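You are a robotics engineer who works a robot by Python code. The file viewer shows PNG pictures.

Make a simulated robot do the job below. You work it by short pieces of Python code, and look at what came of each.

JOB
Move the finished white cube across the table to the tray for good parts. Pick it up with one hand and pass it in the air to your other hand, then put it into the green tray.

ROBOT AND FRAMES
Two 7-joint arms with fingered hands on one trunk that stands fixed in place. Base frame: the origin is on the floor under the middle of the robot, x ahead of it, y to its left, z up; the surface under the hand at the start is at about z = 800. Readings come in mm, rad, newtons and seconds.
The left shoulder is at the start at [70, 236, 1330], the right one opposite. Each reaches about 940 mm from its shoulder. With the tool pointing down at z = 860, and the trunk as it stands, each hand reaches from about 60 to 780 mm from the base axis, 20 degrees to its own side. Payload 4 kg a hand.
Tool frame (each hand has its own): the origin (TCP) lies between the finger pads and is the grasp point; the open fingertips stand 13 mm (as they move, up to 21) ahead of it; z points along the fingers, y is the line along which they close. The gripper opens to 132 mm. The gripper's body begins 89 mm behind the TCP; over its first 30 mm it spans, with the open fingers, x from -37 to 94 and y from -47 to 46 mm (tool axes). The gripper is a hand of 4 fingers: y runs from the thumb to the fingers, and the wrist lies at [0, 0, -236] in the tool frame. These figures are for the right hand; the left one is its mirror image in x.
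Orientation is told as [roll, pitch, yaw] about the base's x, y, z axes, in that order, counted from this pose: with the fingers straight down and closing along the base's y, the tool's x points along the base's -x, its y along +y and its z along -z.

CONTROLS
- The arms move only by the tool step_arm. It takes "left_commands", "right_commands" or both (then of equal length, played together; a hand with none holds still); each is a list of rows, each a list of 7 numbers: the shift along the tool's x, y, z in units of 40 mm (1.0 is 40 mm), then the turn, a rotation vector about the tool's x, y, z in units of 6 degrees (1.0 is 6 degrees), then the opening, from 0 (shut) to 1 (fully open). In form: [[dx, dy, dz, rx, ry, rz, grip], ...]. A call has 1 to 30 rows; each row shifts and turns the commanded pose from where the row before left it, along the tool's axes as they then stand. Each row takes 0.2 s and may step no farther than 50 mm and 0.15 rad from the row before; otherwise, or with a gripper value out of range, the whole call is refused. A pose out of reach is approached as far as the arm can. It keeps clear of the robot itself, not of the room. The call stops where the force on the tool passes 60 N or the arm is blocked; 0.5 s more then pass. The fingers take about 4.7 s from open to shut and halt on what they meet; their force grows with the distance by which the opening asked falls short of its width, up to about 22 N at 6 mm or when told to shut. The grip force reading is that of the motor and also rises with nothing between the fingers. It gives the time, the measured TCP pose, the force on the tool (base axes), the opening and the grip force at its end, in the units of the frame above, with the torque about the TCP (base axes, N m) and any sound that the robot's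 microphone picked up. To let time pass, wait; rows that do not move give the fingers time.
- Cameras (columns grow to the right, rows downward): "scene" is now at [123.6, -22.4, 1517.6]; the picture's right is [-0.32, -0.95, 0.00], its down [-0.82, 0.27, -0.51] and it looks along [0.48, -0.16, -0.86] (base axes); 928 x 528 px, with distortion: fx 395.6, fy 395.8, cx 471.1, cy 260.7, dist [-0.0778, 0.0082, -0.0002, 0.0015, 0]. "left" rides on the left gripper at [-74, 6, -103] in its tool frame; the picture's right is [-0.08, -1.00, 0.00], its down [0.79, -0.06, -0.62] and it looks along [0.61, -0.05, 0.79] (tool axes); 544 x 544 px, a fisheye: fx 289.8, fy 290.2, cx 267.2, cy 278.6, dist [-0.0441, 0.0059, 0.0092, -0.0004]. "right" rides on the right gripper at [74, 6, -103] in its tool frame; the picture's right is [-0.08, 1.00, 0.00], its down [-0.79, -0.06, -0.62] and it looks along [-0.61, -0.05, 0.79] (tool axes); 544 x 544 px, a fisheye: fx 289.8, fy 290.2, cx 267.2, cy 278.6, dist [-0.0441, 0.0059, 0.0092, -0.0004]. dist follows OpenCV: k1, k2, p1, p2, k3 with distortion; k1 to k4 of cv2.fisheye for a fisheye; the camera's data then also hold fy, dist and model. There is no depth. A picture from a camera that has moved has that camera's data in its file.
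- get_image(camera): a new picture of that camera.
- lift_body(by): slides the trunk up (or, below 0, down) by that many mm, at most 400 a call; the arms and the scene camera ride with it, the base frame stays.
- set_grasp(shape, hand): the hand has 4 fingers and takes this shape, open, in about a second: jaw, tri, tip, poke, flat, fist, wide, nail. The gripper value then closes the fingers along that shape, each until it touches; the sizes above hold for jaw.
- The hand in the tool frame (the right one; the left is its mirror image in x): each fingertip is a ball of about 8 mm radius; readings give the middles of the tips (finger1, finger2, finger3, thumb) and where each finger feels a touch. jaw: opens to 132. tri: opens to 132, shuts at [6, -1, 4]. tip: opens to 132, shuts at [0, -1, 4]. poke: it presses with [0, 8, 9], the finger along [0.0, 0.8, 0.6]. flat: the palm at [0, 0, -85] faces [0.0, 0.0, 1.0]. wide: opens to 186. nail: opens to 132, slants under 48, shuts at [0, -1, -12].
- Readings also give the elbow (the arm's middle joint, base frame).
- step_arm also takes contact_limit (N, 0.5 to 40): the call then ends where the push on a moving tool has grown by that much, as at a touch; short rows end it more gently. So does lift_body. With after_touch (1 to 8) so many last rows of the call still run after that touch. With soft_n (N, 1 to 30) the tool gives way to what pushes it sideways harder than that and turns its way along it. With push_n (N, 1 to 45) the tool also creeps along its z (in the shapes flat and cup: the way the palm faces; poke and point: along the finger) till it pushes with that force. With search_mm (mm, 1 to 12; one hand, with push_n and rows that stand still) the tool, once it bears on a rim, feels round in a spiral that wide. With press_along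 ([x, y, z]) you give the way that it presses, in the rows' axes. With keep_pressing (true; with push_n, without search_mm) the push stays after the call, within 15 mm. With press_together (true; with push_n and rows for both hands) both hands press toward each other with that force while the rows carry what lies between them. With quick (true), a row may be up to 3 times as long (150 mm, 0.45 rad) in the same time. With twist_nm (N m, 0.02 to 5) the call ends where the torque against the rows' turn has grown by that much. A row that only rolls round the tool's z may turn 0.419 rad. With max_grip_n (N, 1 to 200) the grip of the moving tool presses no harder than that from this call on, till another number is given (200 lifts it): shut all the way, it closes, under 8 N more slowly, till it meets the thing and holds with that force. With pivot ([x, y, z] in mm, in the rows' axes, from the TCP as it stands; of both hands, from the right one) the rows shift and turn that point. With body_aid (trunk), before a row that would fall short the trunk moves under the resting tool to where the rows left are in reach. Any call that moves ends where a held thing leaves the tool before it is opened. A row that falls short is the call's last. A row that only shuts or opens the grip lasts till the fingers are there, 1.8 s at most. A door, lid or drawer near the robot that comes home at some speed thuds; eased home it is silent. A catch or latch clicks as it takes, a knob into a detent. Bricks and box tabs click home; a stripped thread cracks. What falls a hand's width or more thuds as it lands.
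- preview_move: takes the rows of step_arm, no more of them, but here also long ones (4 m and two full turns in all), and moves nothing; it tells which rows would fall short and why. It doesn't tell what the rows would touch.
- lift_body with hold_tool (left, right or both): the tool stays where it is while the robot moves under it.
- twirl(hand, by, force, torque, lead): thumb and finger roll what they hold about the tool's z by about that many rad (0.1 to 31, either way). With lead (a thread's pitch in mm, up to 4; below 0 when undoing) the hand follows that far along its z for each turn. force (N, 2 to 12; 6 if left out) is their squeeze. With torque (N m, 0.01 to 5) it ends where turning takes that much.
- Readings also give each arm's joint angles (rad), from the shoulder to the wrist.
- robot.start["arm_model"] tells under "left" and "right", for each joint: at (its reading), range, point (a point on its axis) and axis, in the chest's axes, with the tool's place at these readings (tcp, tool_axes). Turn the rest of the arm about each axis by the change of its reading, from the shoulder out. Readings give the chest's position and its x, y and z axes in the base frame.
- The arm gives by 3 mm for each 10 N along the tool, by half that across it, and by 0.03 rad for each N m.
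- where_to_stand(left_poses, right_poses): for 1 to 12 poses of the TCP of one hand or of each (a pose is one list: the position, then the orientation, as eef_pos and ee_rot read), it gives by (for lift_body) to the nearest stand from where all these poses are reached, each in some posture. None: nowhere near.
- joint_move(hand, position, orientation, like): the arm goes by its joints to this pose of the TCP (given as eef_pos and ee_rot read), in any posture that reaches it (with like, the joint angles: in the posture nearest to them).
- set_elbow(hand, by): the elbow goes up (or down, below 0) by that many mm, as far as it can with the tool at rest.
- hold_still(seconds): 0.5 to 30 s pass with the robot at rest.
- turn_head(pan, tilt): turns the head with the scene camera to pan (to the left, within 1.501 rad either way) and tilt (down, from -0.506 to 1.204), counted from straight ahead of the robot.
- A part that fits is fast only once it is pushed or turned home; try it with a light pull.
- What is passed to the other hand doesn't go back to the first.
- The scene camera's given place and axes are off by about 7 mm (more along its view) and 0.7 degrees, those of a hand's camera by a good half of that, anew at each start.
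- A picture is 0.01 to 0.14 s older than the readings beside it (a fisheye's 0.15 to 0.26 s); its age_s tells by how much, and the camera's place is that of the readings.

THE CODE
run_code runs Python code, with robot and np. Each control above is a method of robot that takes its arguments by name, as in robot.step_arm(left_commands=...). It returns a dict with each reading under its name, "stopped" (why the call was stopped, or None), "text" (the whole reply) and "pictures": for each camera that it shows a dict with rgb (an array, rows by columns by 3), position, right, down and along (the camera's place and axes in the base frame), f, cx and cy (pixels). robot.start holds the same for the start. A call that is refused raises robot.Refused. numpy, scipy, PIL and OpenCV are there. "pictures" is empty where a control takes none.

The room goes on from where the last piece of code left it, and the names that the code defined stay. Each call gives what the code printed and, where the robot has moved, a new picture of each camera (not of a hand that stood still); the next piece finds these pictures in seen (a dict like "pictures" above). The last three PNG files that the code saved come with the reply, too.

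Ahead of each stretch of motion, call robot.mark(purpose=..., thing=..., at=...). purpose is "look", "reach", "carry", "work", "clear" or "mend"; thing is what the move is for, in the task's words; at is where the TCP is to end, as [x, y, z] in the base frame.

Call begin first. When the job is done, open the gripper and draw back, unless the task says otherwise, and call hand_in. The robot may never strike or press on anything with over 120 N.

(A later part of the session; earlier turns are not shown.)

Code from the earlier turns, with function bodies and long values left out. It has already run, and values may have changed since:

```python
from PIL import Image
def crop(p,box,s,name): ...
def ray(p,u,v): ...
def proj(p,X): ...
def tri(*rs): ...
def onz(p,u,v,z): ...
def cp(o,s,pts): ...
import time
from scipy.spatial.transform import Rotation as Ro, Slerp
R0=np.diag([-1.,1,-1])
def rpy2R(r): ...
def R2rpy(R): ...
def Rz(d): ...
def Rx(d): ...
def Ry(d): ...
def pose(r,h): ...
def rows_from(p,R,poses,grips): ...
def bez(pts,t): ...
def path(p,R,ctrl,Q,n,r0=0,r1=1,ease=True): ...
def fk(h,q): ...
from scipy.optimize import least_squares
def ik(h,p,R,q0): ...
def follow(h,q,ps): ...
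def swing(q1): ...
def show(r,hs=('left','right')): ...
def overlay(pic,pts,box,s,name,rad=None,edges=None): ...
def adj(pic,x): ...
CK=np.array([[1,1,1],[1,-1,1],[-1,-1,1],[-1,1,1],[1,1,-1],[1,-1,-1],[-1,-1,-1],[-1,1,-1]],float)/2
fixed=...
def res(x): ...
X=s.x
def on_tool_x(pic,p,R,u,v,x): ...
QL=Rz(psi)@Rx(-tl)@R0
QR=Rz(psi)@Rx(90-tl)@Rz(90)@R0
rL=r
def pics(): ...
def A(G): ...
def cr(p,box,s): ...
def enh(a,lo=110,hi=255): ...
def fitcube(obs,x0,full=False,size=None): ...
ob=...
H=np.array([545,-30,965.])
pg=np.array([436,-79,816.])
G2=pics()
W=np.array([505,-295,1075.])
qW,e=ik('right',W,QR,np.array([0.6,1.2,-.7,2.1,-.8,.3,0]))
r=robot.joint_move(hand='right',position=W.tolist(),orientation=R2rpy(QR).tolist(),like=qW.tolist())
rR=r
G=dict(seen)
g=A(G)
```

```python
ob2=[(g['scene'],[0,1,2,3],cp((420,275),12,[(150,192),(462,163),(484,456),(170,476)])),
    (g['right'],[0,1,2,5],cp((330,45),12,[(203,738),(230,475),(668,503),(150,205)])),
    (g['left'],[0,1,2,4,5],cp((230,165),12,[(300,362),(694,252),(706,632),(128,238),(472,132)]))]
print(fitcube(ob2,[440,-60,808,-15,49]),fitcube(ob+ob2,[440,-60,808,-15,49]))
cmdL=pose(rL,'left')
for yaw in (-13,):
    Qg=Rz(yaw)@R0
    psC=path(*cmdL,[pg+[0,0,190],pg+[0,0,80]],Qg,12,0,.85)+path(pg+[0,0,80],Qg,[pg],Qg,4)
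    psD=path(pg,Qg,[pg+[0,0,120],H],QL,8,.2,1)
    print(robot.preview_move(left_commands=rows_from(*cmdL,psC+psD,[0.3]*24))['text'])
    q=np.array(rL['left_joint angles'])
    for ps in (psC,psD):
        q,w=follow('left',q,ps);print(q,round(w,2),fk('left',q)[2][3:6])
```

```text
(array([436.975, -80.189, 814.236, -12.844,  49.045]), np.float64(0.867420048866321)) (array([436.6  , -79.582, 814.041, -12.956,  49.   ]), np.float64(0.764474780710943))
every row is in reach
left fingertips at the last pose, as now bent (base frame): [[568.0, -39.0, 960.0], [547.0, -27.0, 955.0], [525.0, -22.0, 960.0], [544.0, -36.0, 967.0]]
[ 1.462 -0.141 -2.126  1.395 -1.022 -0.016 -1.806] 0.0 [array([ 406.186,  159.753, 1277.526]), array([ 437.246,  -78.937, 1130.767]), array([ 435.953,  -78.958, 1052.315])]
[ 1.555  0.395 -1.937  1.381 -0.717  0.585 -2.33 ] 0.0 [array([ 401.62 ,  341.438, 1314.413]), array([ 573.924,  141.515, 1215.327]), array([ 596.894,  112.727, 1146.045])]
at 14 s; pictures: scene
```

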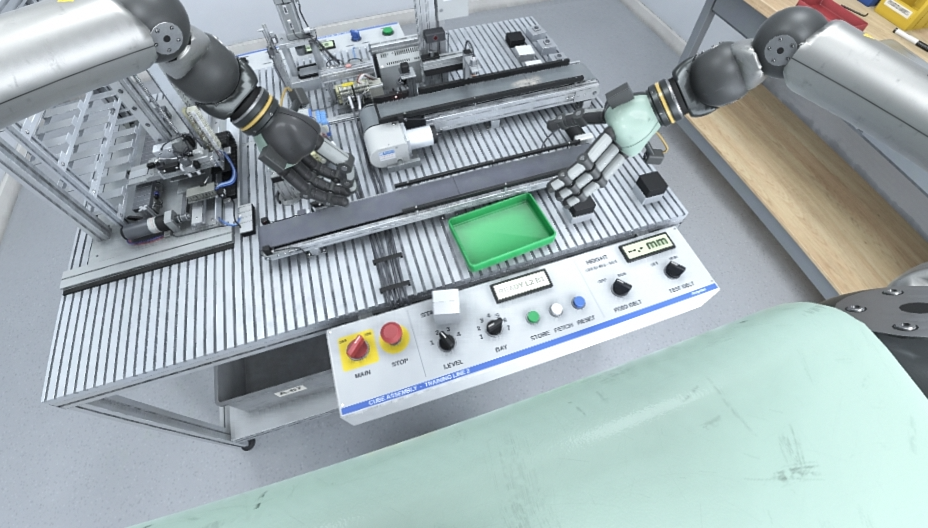

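```python
pg=np.array([436.6,-79.5,816.]);Qg=Rz(-13)@R0
robot.mark(purpose='mend',thing='white cube',at=pg.tolist())
ps=path(*cmdL,[pg+[0,0,180],pg+[0,0,65]],Qg,14,0,.85)
r=robot.step_arm(left_commands=rows_from(*cmdL,ps,[0.58]*14));cmdL=ps[-1];show(r,('left',))
```

```text
stopped None clock 17.5
clock: 17.5
left_eef_pos: [439.0, -80.6, 882.6]
left_ee_rot: [0.001, 0.0, -0.227]
left_contact_force: [-0.6, -0.2, 0.2]
left_torque: [-0.03, 0.03, 0.01]
left_grip_width: 76.4
left_finger_force: 0.0
left_shape: jaw
left_fingertips: [[-22.2, 46.5, 5.1], [-0.8, 46.5, 4.5], [23.3, 45.9, 5.0], [-0.9, -48.0, 4.8]]
left_joint angles: [1.576, -0.091, -2.019, 1.531, -1.122, 0.021, -1.742]
left_elbow: [412.6, 174.8, 1317.9]
left joints allow a turn about the tool's z of: [1.571, -4.887]
trunk travel left (down, up): [-810.0, 130.0]
chest position: [4.3, -3.6, 1330.6]
chest axes: [[1.0, 0.0, -0.0032], [0.0, 1.0, 0.0022], [0.0032, -0.0022, 1.0]]
head pan, tilt: [-0.323, 1.035]
at 18 s; pictures: scene, left
```

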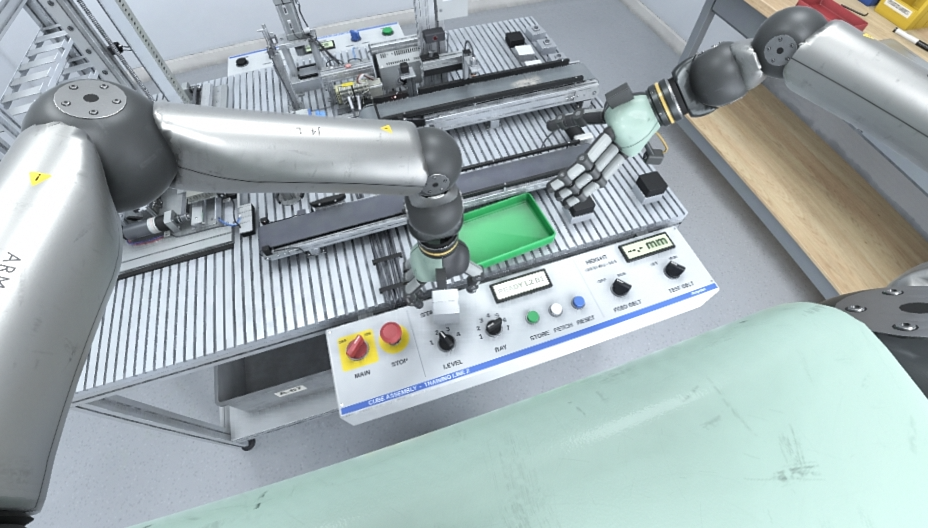

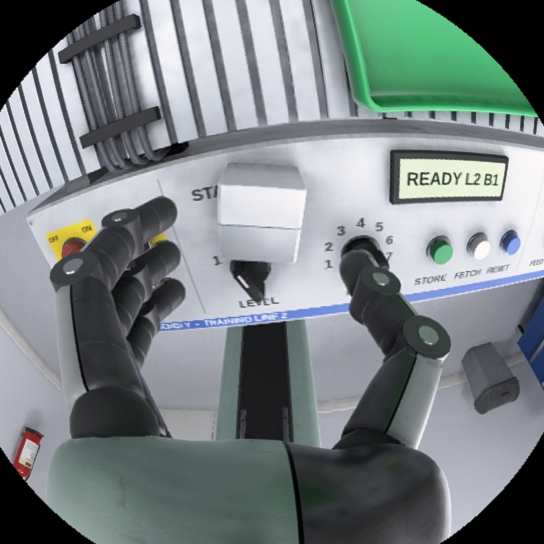

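```python
L3=adj(seen['left'],X[6:12])
C=np.array([436.6,-79.6,814])+(CK*49)@Rz(-13).T
overlay(L3,C,(200,150,340,290),7,'a.png',edges=[(0,1),(1,2),(2,3),(3,0),(0,4),(1,5),(4,5)])
```

```text
at 18 s; pictures: a.png
```

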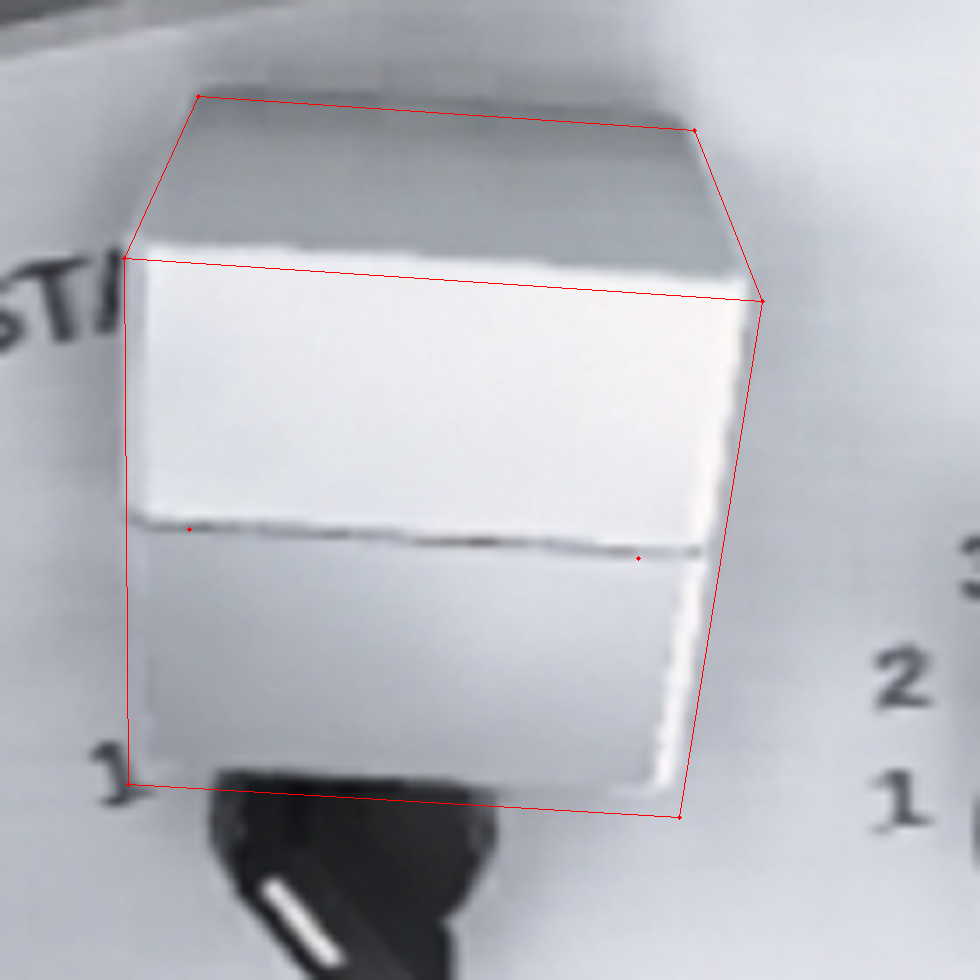

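```python
ob3=[(L3,[0,1,2,3,4,5],cp((200,150),7,[(124,241),(762,279),(675,798),(128,768),(197,88),(693,118)]))]
f3=fitcube(ob3,[440,-60,808,-15,49],size=49);f4=fitcube(ob3+ob+ob2,[440,-60,808,-15,49]);print(f3,f4)
c=f3[0];assert np.linalg.norm(c[:3]-[437,-79,814])<5
pg=np.array([c[0],c[1],815.5]);Qg=Rz(c[3])@R0
p,R=pose(r,'left')
ps=path(p,R,[pg],Qg,6)
rows=rows_from(p,R,ps,np.linspace(0.57,0.48,6))+[[0,0,0,0,0,0,0.0]]
r=robot.step_arm(left_commands=rows,max_grip_n=12);cmdL=ps[-1];show(r,('left',))
```

```text
(array([437.639, -79.62 , 812.653, -12.873,  49.   ]), np.float64(0.2947739704911642)) (array([437.342, -79.604, 813.405, -12.974,  48.894]), np.float64(0.8360788676069014))
stopped None clock 20.6
clock: 20.6
left_eef_pos: [437.3, -81.8, 814.0]
left_ee_rot: [0.001, 0.0, -0.227]
left_contact_force: [0.2, 0.0, -0.2]
left_torque: [0.02, -0.02, -0.01]
left_grip_width: 45.2
left_finger_force: 12.2
left_shape: jaw
left_fingertips: [[-23.3, 31.2, 5.2], [0.4, 31.3, 5.4], [22.9, 31.1, 4.3], [0.4, -32.3, 3.3]]
left_touch: [[-23.0, 24.9, 5.0], [0.3, 25.0, 5.6], [23.1, 25.0, 5.3], [-0.2, -24.7, 4.5]]
left_joint angles: [1.452, -0.134, -2.112, 1.4, -1.035, -0.035, -1.81]
left_elbow: [407.1, 158.8, 1276.9]
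left joints allow a turn about the tool's z of: [1.396, -5.061]
trunk travel left (down, up): [-810.0, 130.0]
chest position: [4.3, -3.7, 1330.5]
chest axes: [[1.0, 0.0, -0.0032], [0.0, 1.0, 0.0023], [0.0032, -0.0023, 1.0]]
head pan, tilt: [-0.323, 1.035]
at 21 s; pictures: scene, left
```

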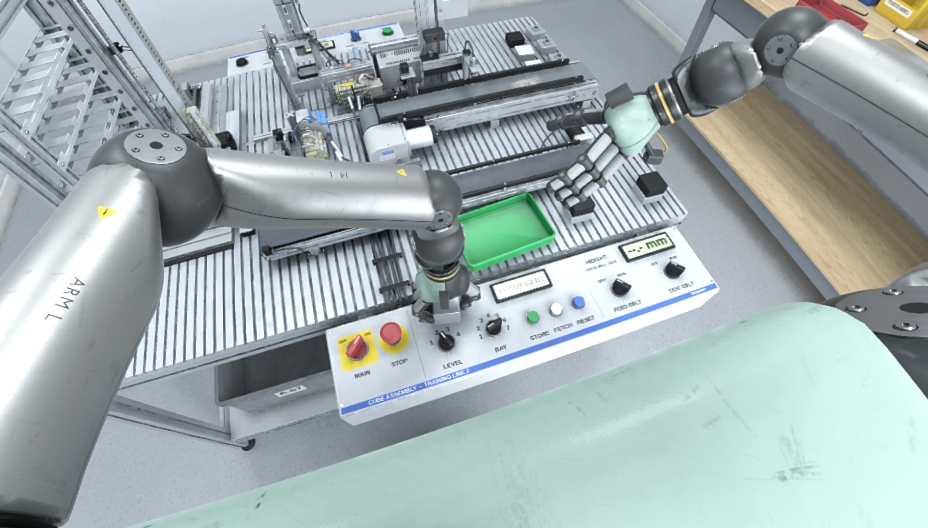

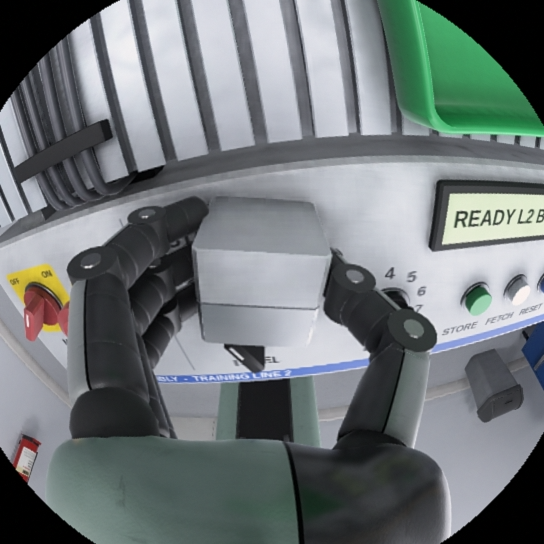

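```python
I0=seen['left'];cmdL=pose(r,'left')
robot.mark(purpose='mend',thing='white cube',at=(cmdL[0]+[0,0,25]).tolist())
ps=path(*cmdL,[cmdL[0]+[2,0,25]],cmdL[1],3)
r=robot.step_arm(left_commands=rows_from(*cmdL,ps,[0]*3));cmdL=ps[-1]
print(r['stopped'],r['clock'],r['left_fingertips'],r.get('left_touch'),r['left_contact_force'])
I1=robot.get_image(camera='left')['pictures']['left']
r=robot.hold_still(seconds=1.5);show(r,('left',))
I2=robot.get_image(camera='left')['pictures']['left']
Image.fromarray(np.hstack([cr(i,(170,180,370,360),2.5) for i in (I0,I1,I2)])).save('a.png')
```

```text
None 21.6 [[-23.0, 30.6, 6.5], [-0.2, 31.1, 6.3], [22.9, 31.1, 4.3], [0.1, -32.0, 4.0]] [[-22.2, 24.6, 6.0], [0.3, 24.8, 5.8], [22.9, 24.4, 4.6], [0.5, -24.3, 3.5]] [0.5, 0.3, -3.1]
stopped None clock 23.1
clock: 23.1
left_eef_pos: [438.5, -78.9, 839.2]
left_ee_rot: [0.001, 0.0, -0.227]
left_contact_force: [0.7, 0.3, -1.7]
left_mean force: [0.33, 0.06, -2.17]
left_torque: [0.06, 0.01, 0.02]
left_grip_width: 44.7
left_finger_force: 12.2
left_shape: jaw
left_fingertips: [[-23.0, 30.6, 6.5], [-0.2, 31.1, 6.3], [22.9, 31.1, 4.3], [0.1, -32.0, 4.0]]
left_touch: [[-23.1, 25.0, 5.7], [0.0, 25.0, 4.9], [23.7, 24.5, 5.1], [0.6, -25.0, 4.0]]
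left_joint angles: [1.501, -0.113, -2.075, 1.456, -1.07, -0.017, -1.784]
left_elbow: [407.5, 168.8, 1295.1]
trunk travel left (down, up): [-810.0, 130.0]
chest position: [4.4, -3.7, 1330.5]
chest axes: [[1.0, 0.0, -0.0033], [0.0, 1.0, 0.0023], [0.0033, -0.0023, 1.0]]
head pan, tilt: [-0.323, 1.035]
at 23 s; pictures: scene, left, a.png
```

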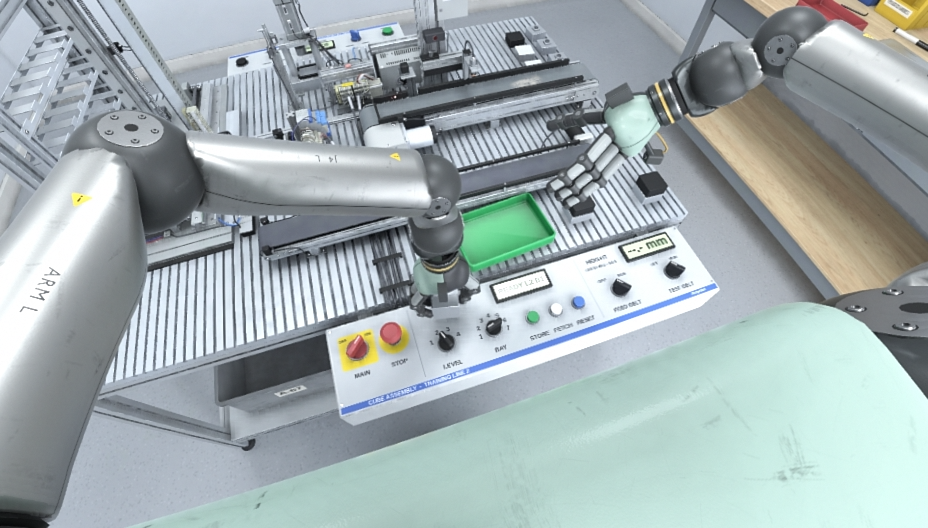

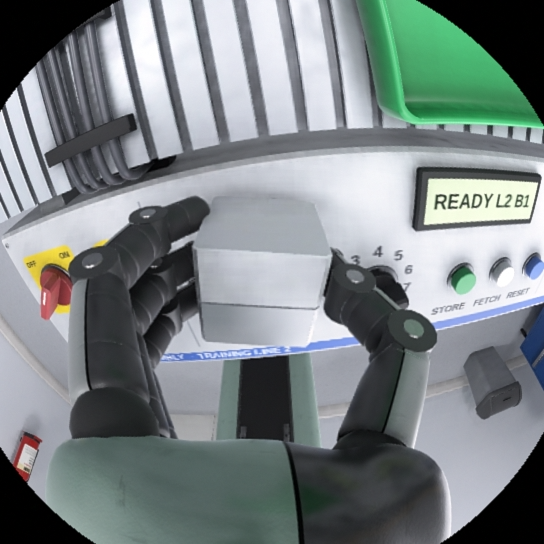

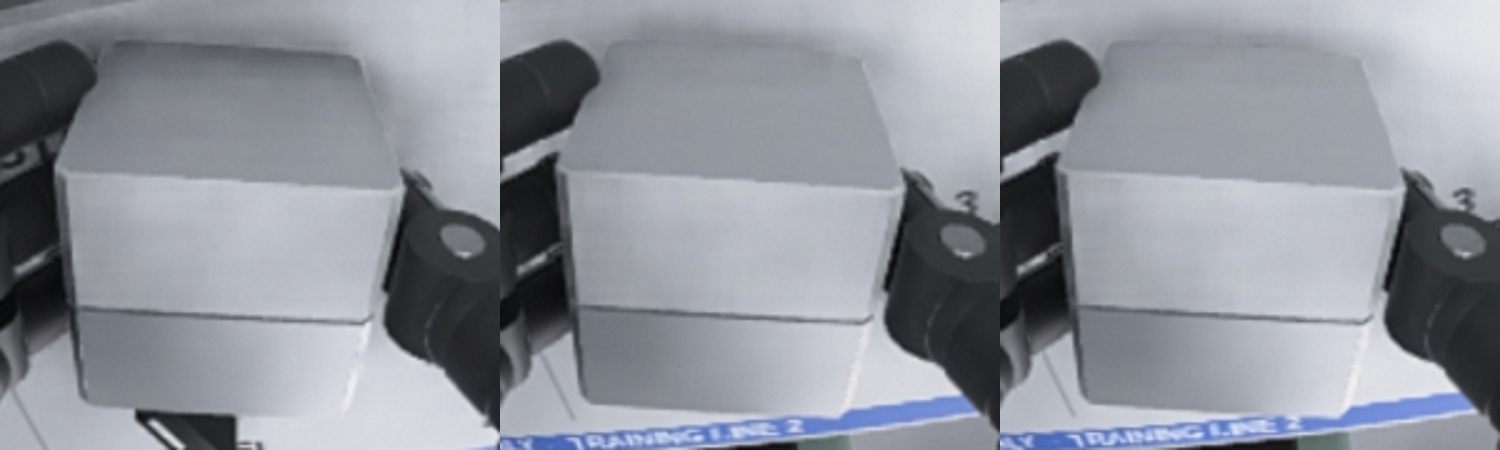

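```python
H=np.array([545,-40,945.])
cmdL=pose(r,'left');cmdR=pose(rR,'right')
print(follow('right',np.array(rR['right_joint angles']),path(*cmdR,[H-QR[:,2]*150,H],QR,10)))
robot.mark(purpose='carry',thing='white cube',at=H.tolist())
ps=path(*cmdL,[cmdL[0]+[15,0,70],H],QL,13,0.1,1)
r=robot.step_arm(left_commands=rows_from(*cmdL,ps,[0]*13));cmdL=ps[-1];show(r,('left',));rL=r
```

```text
(array([ 0.7  ,  0.766, -0.942,  1.798, -0.854, -0.127, -0.661]), np.float64(0.001702967968630946))
stopped None clock 26.3
clock: 26.3
left_eef_pos: [546.0, -39.9, 945.3]
left_ee_rot: [-0.7, 0.0, -0.347]
left_contact_force: [0.6, 0.5, -1.6]
left_torque: [-0.03, -0.03, 0.0]
left_grip_width: 44.1
left_finger_force: 12.0
left_shape: jaw
left_fingertips: [[-23.0, 30.6, 6.5], [-0.2, 31.1, 6.3], [22.9, 31.1, 4.3], [0.1, -32.0, 4.0]]
left_touch: [[-22.3, 24.6, 5.8], [0.1, 25.4, 5.5], [22.8, 25.3, 4.6], [0.2, -25.3, 3.7]]
left_joint angles: [1.511, 0.375, -1.92, 1.356, -0.717, 0.557, -2.349]
left_elbow: [401.0, 333.6, 1298.1]
left joints allow a turn about the tool's z of: [1.047, -5.76]
trunk travel left (down, up): [-810.0, 130.0]
chest position: [5.5, -1.2, 1330.1]
chest axes: [[1.0, 0.0, -0.0037], [0.0, 1.0, 0.0014], [0.0037, -0.0014, 1.0]]
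head pan, tilt: [-0.323, 1.035]
at 26 s; pictures: scene, left
```

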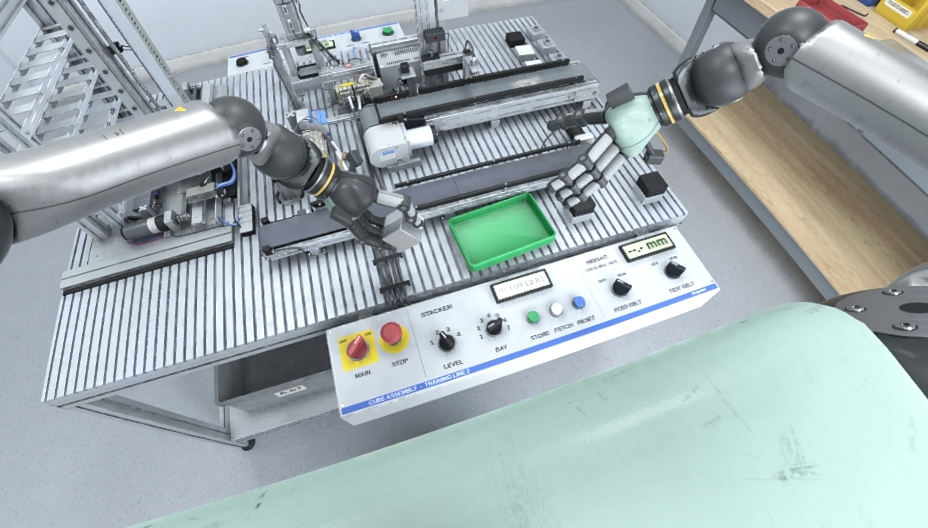

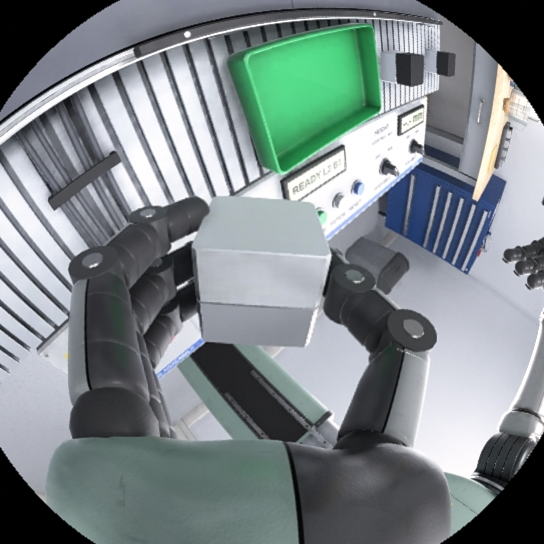

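```python
I3=seen['left']
Image.fromarray(np.hstack([cr(i,(180,185,350,355),4.5) for i in (I2,I3)])).save('a.png')
crop(I3,(180,185,350,355),6,'b.png')
crop(seen['scene'],(350,190,440,270),10,'c.png');S3=seen['scene']
```

```text
at 26 s; pictures: a.png, b.png, c.png
```

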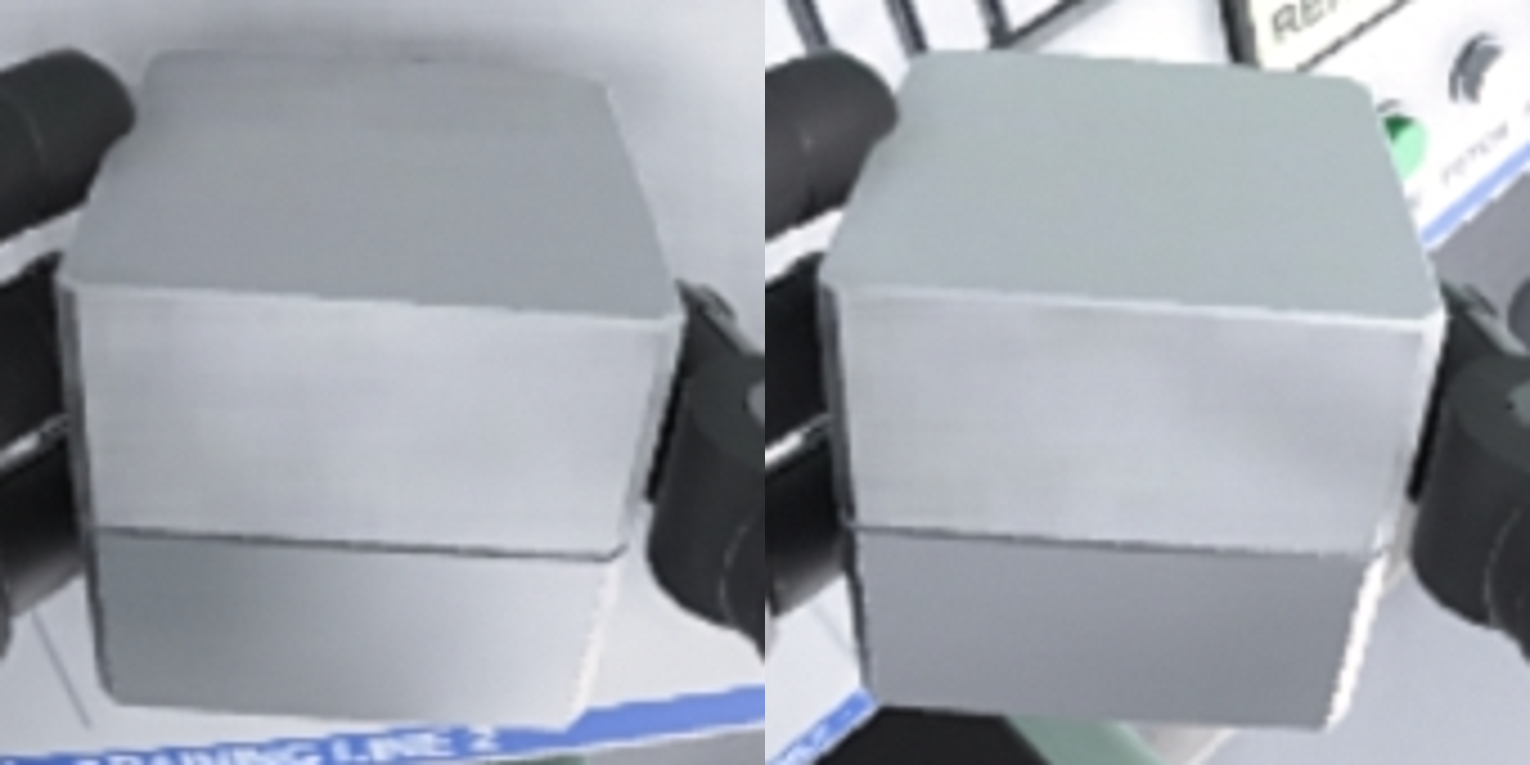

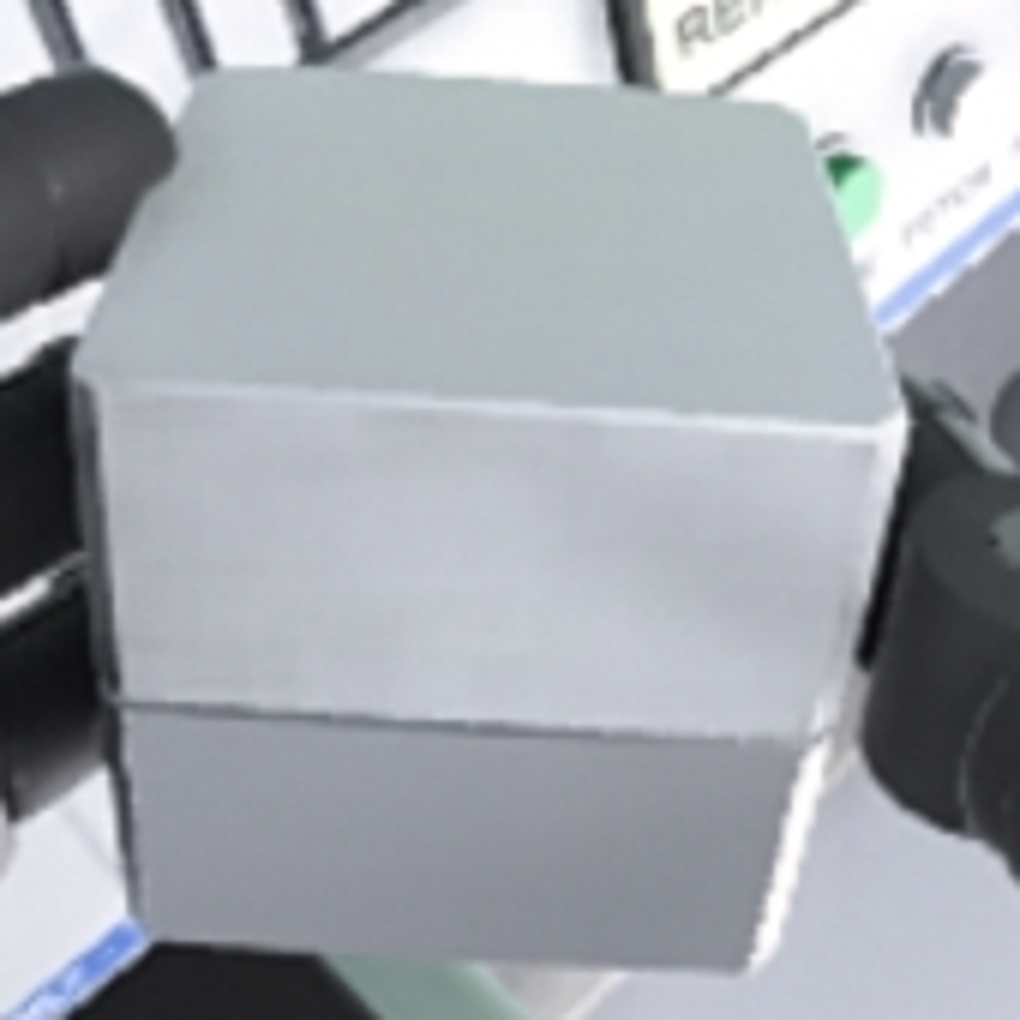

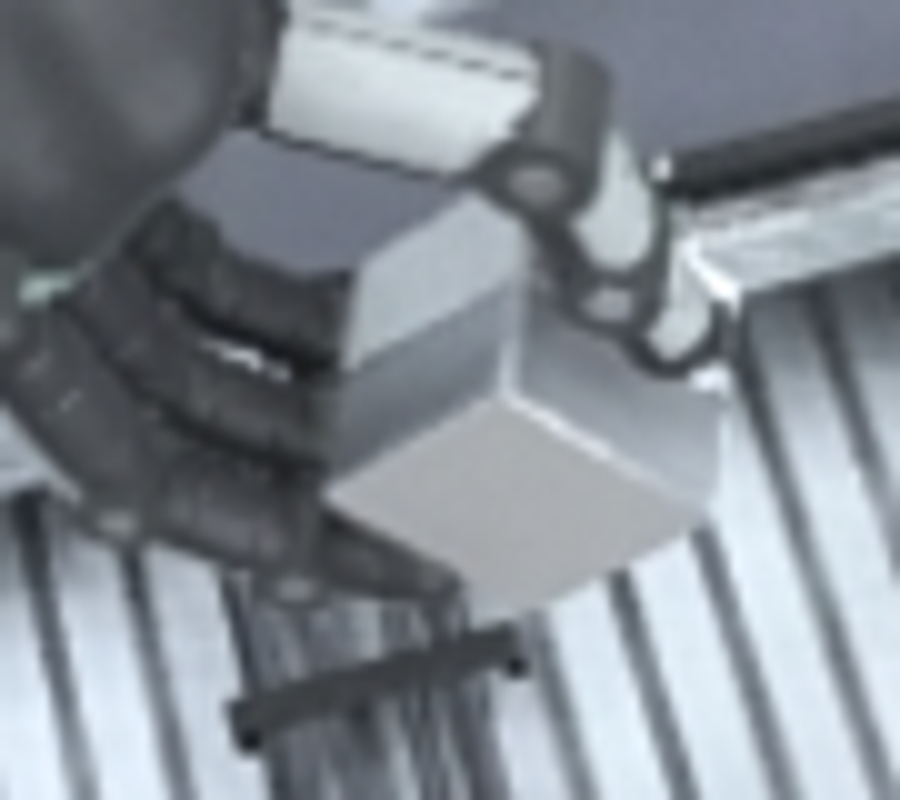

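```python
def fit6(obs,c0,Rc0,size=48.6):
    def f(x):
        C=x[:3]+(CK*size)@(Rc0@Ro.from_rotvec(np.radians(x[3:])).as_matrix()).T
        return np.concatenate([(proj(pic,C[ix])-uv).ravel() for pic,ix,uv in obs])
    s=least_squares(f,np.r_[c0,0,0,0]);return s.x,np.sqrt((s.fun**2).mean())
pl,Rl=pose(rL,'left')
oL=(adj(I3,X[6:12]),[0,1,2,3,4,5],cp((180,185),6,[(62,378),(916,432),(772,978),(128,938),(208,64),(798,106)]))
oS=(adj(S3,X[0:6]),[2,3,6,0],cp((350,190),10,[(505,388),(318,495),(722,512),(355,258)]))
for o in ([oL],[oL,oS]):
    x,e=fit6(o,pl,Rl@R0);print(Rl.T@(x[:3]-pl),x[3:],e)
x,e=fit6([oL],pl,Rl@R0);cc=x[:3]
assert np.linalg.norm(cc-pl)<5
QR=np.stack([Rl[:,2],Rl[:,0],Rl[:,1]],1);print(R2rpy(QR),np.linalg.det(QR))
gR=cc-3*QR[:,2]
robot.mark(purpose='reach',thing='white cube',at=gR.tolist())
cmdR=pose(rL,'right')
ps=path(*cmdR,[gR-QR[:,2]*190,gR-QR[:,2]*70],QR,11)
r=robot.step_arm(right_commands=rows_from(*cmdR,ps,np.linspace(.96,.62,11)));cmdR=ps[-1];show(r)
```

```text
[2.023 0.067 3.094] [-0.687  0.209  0.306] 0.3733705608978783
[1.452 0.159 2.174] [-0.621  0.332  0.218] 0.8697479476093549
[ 0.    -0.871  1.224] 0.9999999999999997
stopped None clock 29.8
clock: 29.8
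left_eef_pos: [545.8, -39.9, 945.2]
left_ee_rot: [-0.7, 0.0, -0.347]
left_contact_force: [0.4, -0.4, -3.1]
left_torque: [-0.04, -0.02, 0.0]
left_grip_width: 44.1
left_finger_force: 12.0
left_shape: jaw
left_fingertips: [[-23.0, 30.6, 6.5], [-0.2, 31.1, 6.3], [22.9, 31.1, 4.3], [0.1, -32.0, 4.0]]
left_touch: [[-23.2, 25.8, 6.0], [-0.5, 24.6, 5.6], [22.9, 25.3, 6.2], [-0.5, -24.9, 3.6]]
left_joint angles: [1.511, 0.375, -1.92, 1.358, -0.717, 0.555, -2.347]
left_elbow: [401.0, 333.6, 1298.1]
right_eef_pos: [524.8, -92.9, 991.8]
right_ee_rot: [0.004, -0.867, 1.218]
right_contact_force: [-1.3, -0.1, -0.6]
right_torque: [-0.03, 0.0, -0.02]
right_grip_width: 81.4
right_finger_force: 0.0
right_shape: jaw
right_fingertips: [[23.0, 49.4, 4.9], [0.0, 49.8, 5.2], [-22.8, 48.9, 5.0], [0.3, -49.7, 3.8]]
right_joint angles: [0.689, 0.942, -0.84, 1.97, -0.925, -0.051, -0.559]
right_elbow: [226.6, -502.6, 1172.0]
right joints allow a turn about the tool's z of: [3.665, -2.443]
trunk travel left (down, up): [-810.0, 130.0]
chest position: [5.9, -2.5, 1330.4]
chest axes: [[1.0, 0.0, -0.004], [0.0, 1.0, 0.0008], [0.004, -0.0008, 1.0]]
head pan, tilt: [-0.323, 1.035]
at 30 s; pictures: scene, right
```

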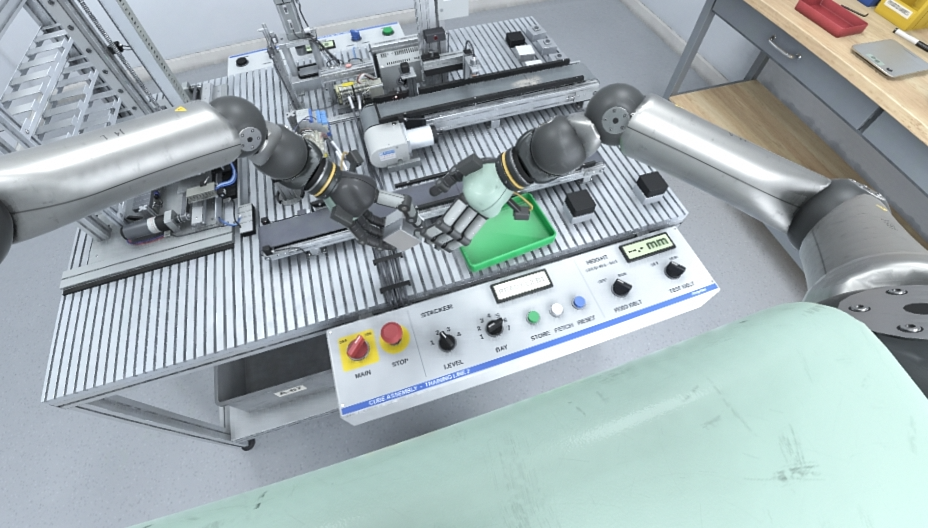

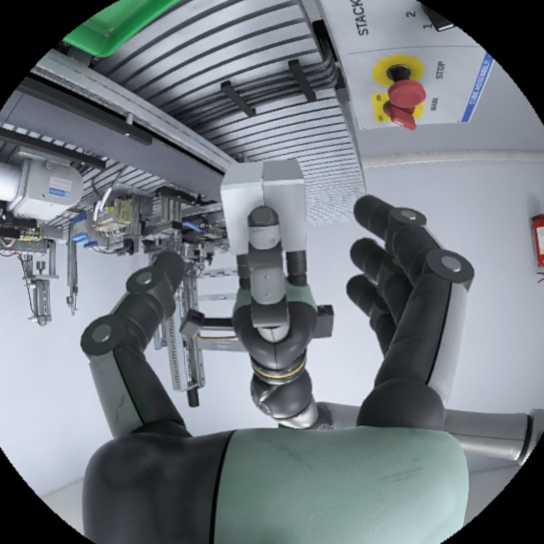

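```python
R4=seen['right'];S4=seen['scene'];r4=r
pr_,Rr=pose(r,'right');pl,Rl=pose(r,'left')
tR=np.array([[23,49.3,5],[0,49.3,5],[-23,49.3,5],[0,-50,4.2]])@Rr.T+pr_
tL=np.array(r['left_fingertips'])@Rl.T+pl
cc=pl+Rl@[1.3,0.1,2.0];C=cc+(CK*48.6)@(Rr@R0).T
overlay(adj(R4,X[12:18]),np.vstack([tR,tL[3:]]),(120,140,420,340),4.5,'a.png',8)
overlay(adj(R4,X[12:18]),C,(200,145,330,275),7,'b.png',edges=[(0,1),(1,2),(2,3),(3,0),(2,6),(3,7),(6,7)])
overlay(adj(S4,X[0:6]),np.vstack([tR,tL]),(360,165,480,265),9,'c.png',8)
```

```text
at 30 s; pictures: a.png, b.png, c.png
```

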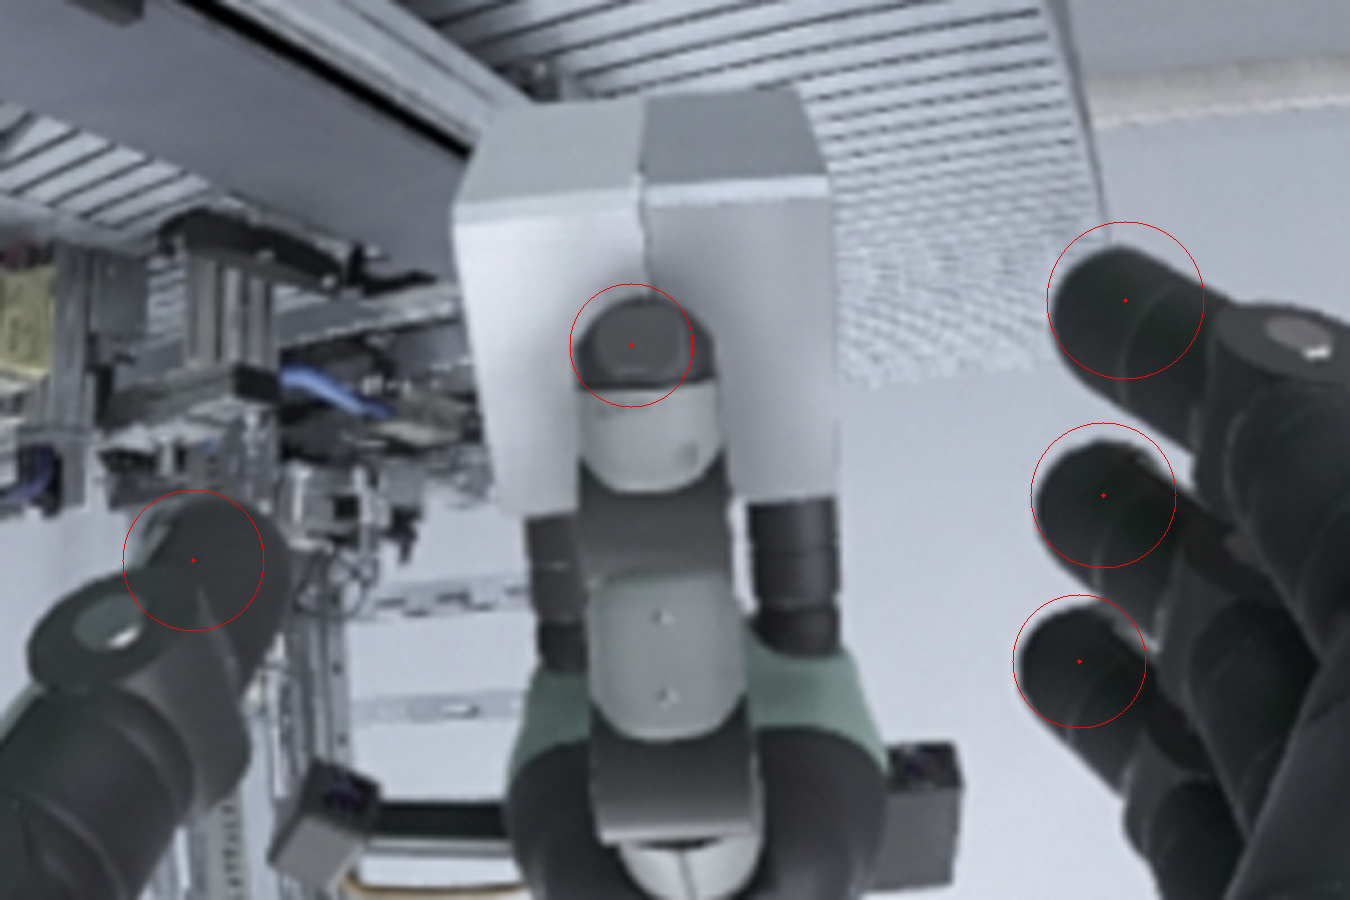

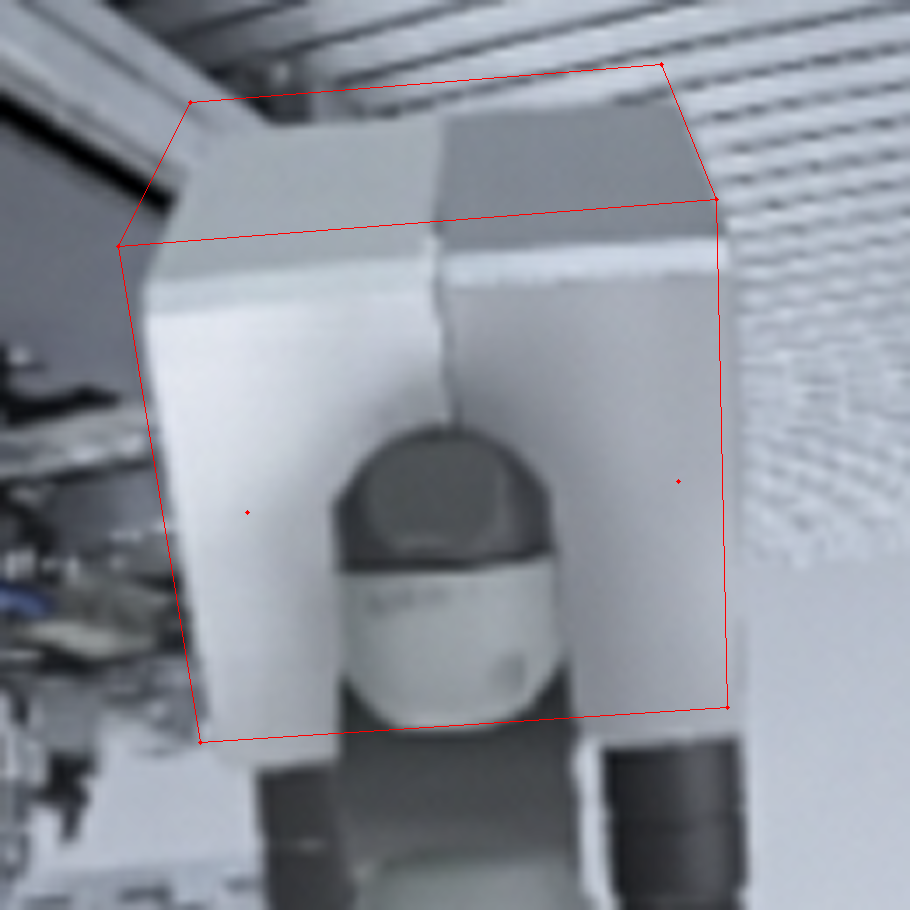

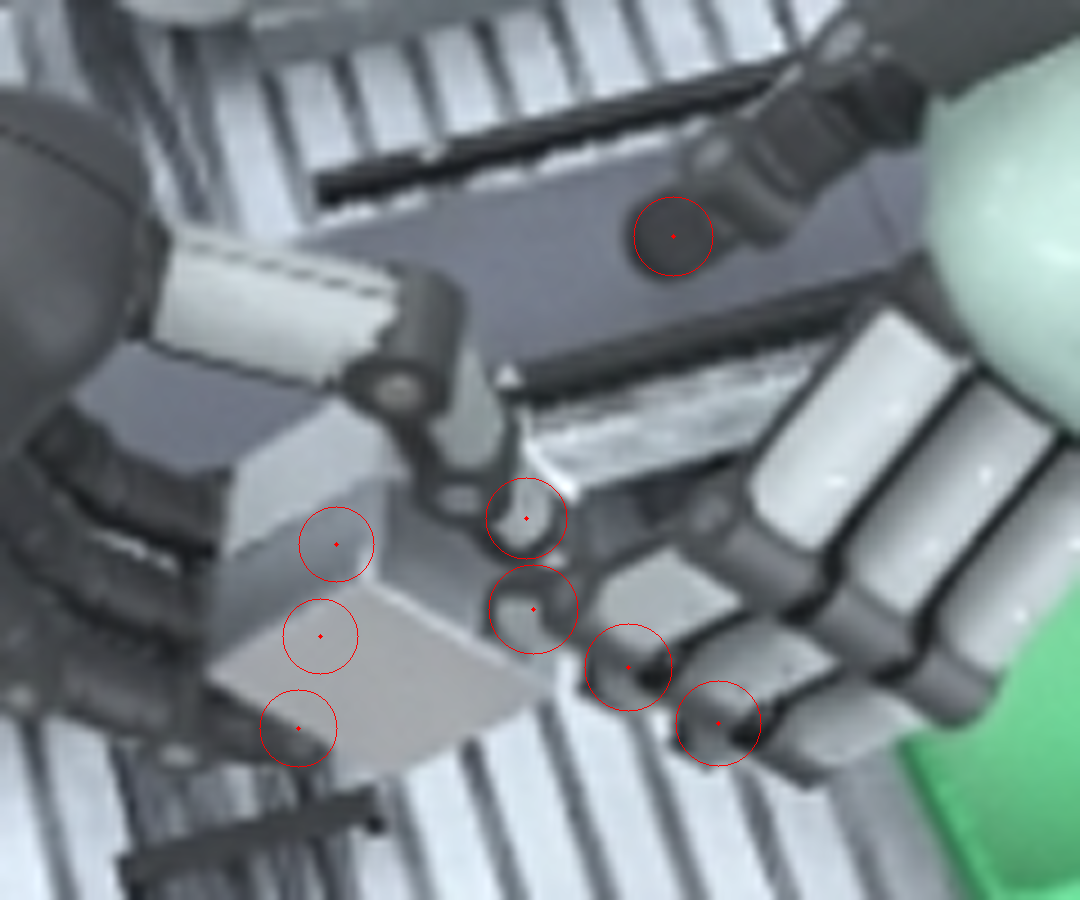

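```python
fixed2=fixed+[('right',R4,tR,cp((120,140),4.5,[(1121,314),(1100,506),(1080,664),(213,574)]),1.0),('right',R4,tL[3:],cp((120,140),4.5,[(646,362)]),2.0)]
fixed_old=fixed;fixed=fixed2
s=least_squares(res,X);X2=s.x;print(X2[:18].reshape(3,6),np.abs(s.fun).max(),X2[18:23],X2[23:].reshape(-1,3))
oR=(adj(R4,X2[12:18]),[2,3,0,1,7,6],cp((200,145),7,[(141,296),(733,255),(745,740),(220,775),(680,98),(208,130)]))
x,e=fit6([oR],cc,Rr@R0);print(Rr.T@(x[:3]-pr_),x[3:],e,' by left hand:',Rr.T@(cc-pr_))
x,e=fit6([oR],cc,Rr@R0,48);print(Rr.T@(x[:3]-pr_),x[3:],e)
```

```text
[[ 0.254 -0.806  1.092 -0.1   -0.001  0.092]
 [ 3.191 -0.165 -0.592  0.32   0.411  0.336]
 [-0.566  0.504 -7.442 -0.092  0.043  0.263]] 2.48055089518236 [680.912 174.299 875.753 -27.362  49.17 ] [[ 630.153  -84.957  823.339]
 [ 632.37  -283.438  823.975]
 [ 505.843 -284.435  824.918]
 [ 500.715  -88.683  827.402]]
[-0.553  0.223 72.097] [ 0.297  1.408 -0.18 ] 0.3215220758568855  by left hand: [ 0.652 -0.396 73.706]
[ 0.408  0.305 69.847] [ 0.297  1.408 -0.18 ] 0.321522075857206
at 30 s; pictures: none, as the robot has not moved
```

```python
ps=path(pr_,Rr,[pr_+Rr@[0.2,0,70]],QR,6)
rows=rows_from(pr_,Rr,ps,np.linspace(0.61,0.49,6))+[[0,0,0,0,0,0,0.0]]
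print(robot.preview_move(right_commands=rows)['text'])
r=robot.step_arm(right_commands=rows,max_grip_n=12);cmdR=ps[-1];show(r)
Image.fromarray(robot.get_image(camera='left')['pictures']['left']['rgb']).save('a.png')
```

```text
every row is in reach
right fingertips at the last pose, as now bent (base frame): [[492.0, -36.0, 925.0], [497.0, -22.0, 943.0], [501.0, -8.0, 961.0], [589.0, -57.0, 945.0]]
stopped None clock 33.2
clock: 33.2
left_eef_pos: [545.8, -39.8, 945.2]
left_ee_rot: [-0.7, -0.002, -0.349]
left_contact_force: [1.0, -0.5, -1.9]
left_torque: [-0.01, -0.07, -0.03]
left_grip_width: 44.1
left_finger_force: 12.0
left_shape: jaw
left_fingertips: [[-23.0, 30.6, 6.5], [-0.2, 31.1, 6.3], [22.9, 31.1, 4.3], [0.1, -32.0, 4.0]]
left_touch: [[-23.4, 25.2, 5.6], [-0.2, 24.4, 5.5], [22.8, 25.6, 4.9], [-0.6, -24.9, 3.9]]
left_joint angles: [1.511, 0.375, -1.92, 1.36, -0.717, 0.555, -2.347]
left_elbow: [401.0, 333.6, 1298.1]
right_eef_pos: [540.0, -43.3, 945.8]
right_ee_rot: [-0.004, -0.874, 1.227]
right_contact_force: [0.1, -0.3, -0.4]
right_torque: [-0.02, 0.03, 0.03]
right_grip_width: 45.3
right_finger_force: 11.8
right_shape: jaw
right_fingertips: [[23.5, 28.8, 5.2], [-0.1, 28.3, 4.6], [-23.1, 28.0, 4.9], [-0.3, -35.3, 3.4]]
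right_touch: [[23.3, 21.8, 4.8], [0.0, 21.3, 5.3], [-22.8, 21.8, 4.7], [0.0, -27.5, 2.6]]
right_joint angles: [0.675, 0.782, -0.918, 1.838, -0.86, -0.14, -0.658]
right_elbow: [252.3, -461.4, 1138.4]
right joints allow a turn about the tool's z of: [3.84, -2.443]
trunk travel left (down, up): [-810.0, 130.0]
chest position: [6.0, -2.2, 1330.4]
chest axes: [[1.0, 0.0, -0.0041], [0.0, 1.0, 0.0006], [0.0041, -0.0006, 1.0]]
head pan, tilt: [-0.323, 1.035]
at 33 s; pictures: scene, right, a.png
```

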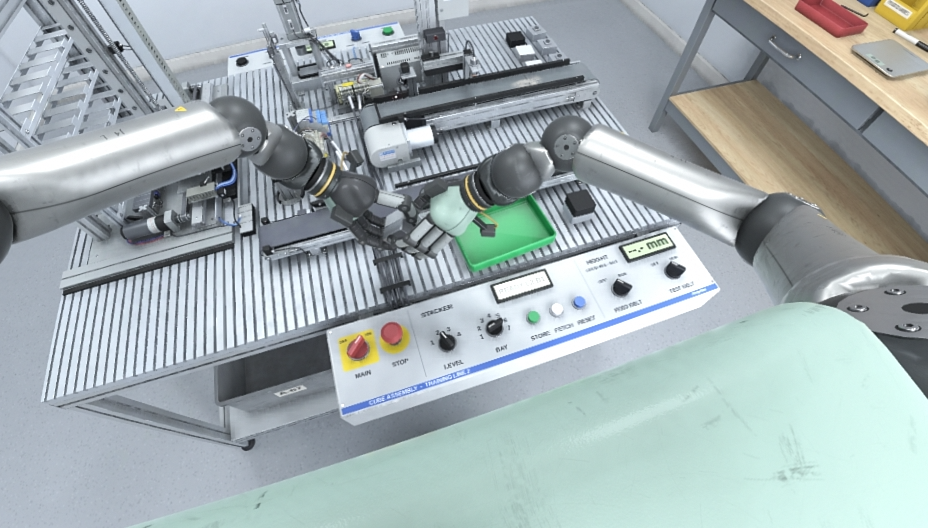

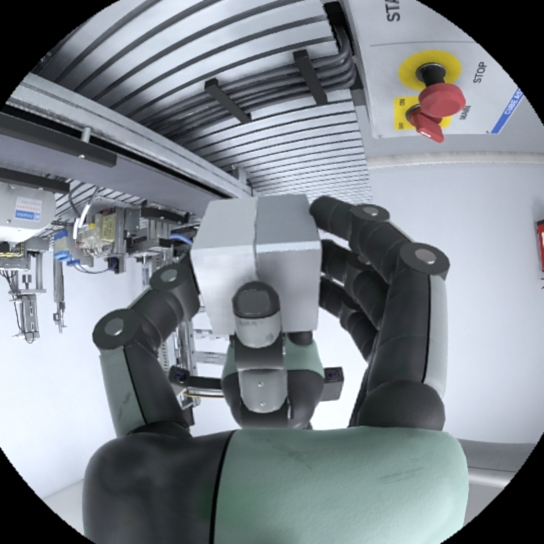

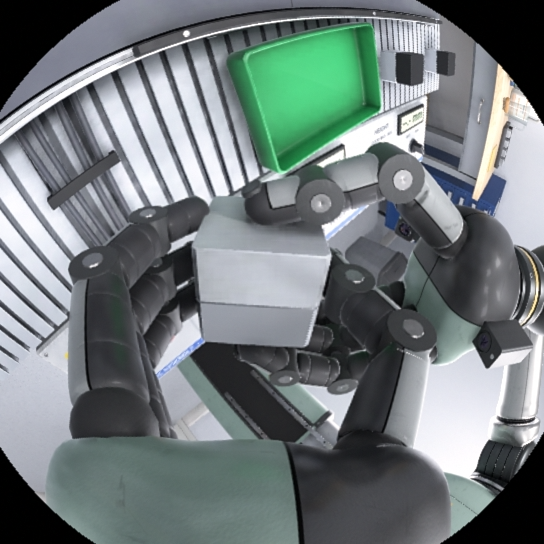

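```python
cmdL=pose(r,'left');pl,Rl=cmdL
eL=np.array([580,130,1085.])
robot.mark(purpose='clear',thing='white cube',at=eL.tolist())
ps=path(pl,Rl,[pl-Rl[:,2]*90,pl-Rl[:,2]*140,eL],Rl,10)
rows=[[0,0,0,0,0,0,0.53]]+rows_from(pl,Rl,ps,[0.55]*10)
r=robot.step_arm(left_commands=rows);show(r)
```

```text
stopped None clock 37.4
clock: 37.4
left_eef_pos: [577.6, 129.8, 1084.6]
left_ee_rot: [-0.7, 0.0, -0.349]
left_contact_force: [-0.2, -0.6, -0.7]
left_torque: [0.0, 0.02, 0.03]
left_grip_width: 72.0
left_finger_force: 0.1
left_shape: jaw
left_fingertips: [[-22.8, 44.0, 4.3], [0.3, 44.0, 5.8], [23.4, 43.8, 6.1], [0.2, -44.6, 4.1]]
left_joint angles: [1.838, 0.653, -2.019, 1.396, -0.941, 0.881, -2.543]
left_elbow: [356.3, 423.2, 1398.4]
right_eef_pos: [539.2, -42.1, 946.4]
right_ee_rot: [-0.006, -0.874, 1.227]
right_contact_force: [-0.2, -0.4, 0.4]
right_torque: [-0.01, -0.01, 0.01]
right_grip_width: 45.4
right_finger_force: 11.9
right_shape: jaw
right_fingertips: [[23.5, 28.8, 5.2], [-0.1, 28.3, 4.6], [-23.1, 28.0, 4.9], [-0.3, -35.3, 3.4]]
right_touch: [[22.4, 22.3, 4.7], [-0.1, 21.3, 4.8], [-23.1, 22.1, 5.5], [0.0, -27.6, 3.3]]
right_joint angles: [0.675, 0.782, -0.918, 1.838, -0.859, -0.14, -0.66]
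right_elbow: [251.3, -463.2, 1136.8]
left joints allow a turn about the tool's z of: [0.873, -5.76]
trunk travel left (down, up): [-810.0, 130.0]
chest position: [4.3, -0.7, 1329.7]
chest axes: [[1.0, 0.0, -0.004], [0.0, 1.0, 0.0], [0.004, 0.0, 1.0]]
head pan, tilt: [-0.323, 1.035]
at 37 s; pictures: scene, left
```

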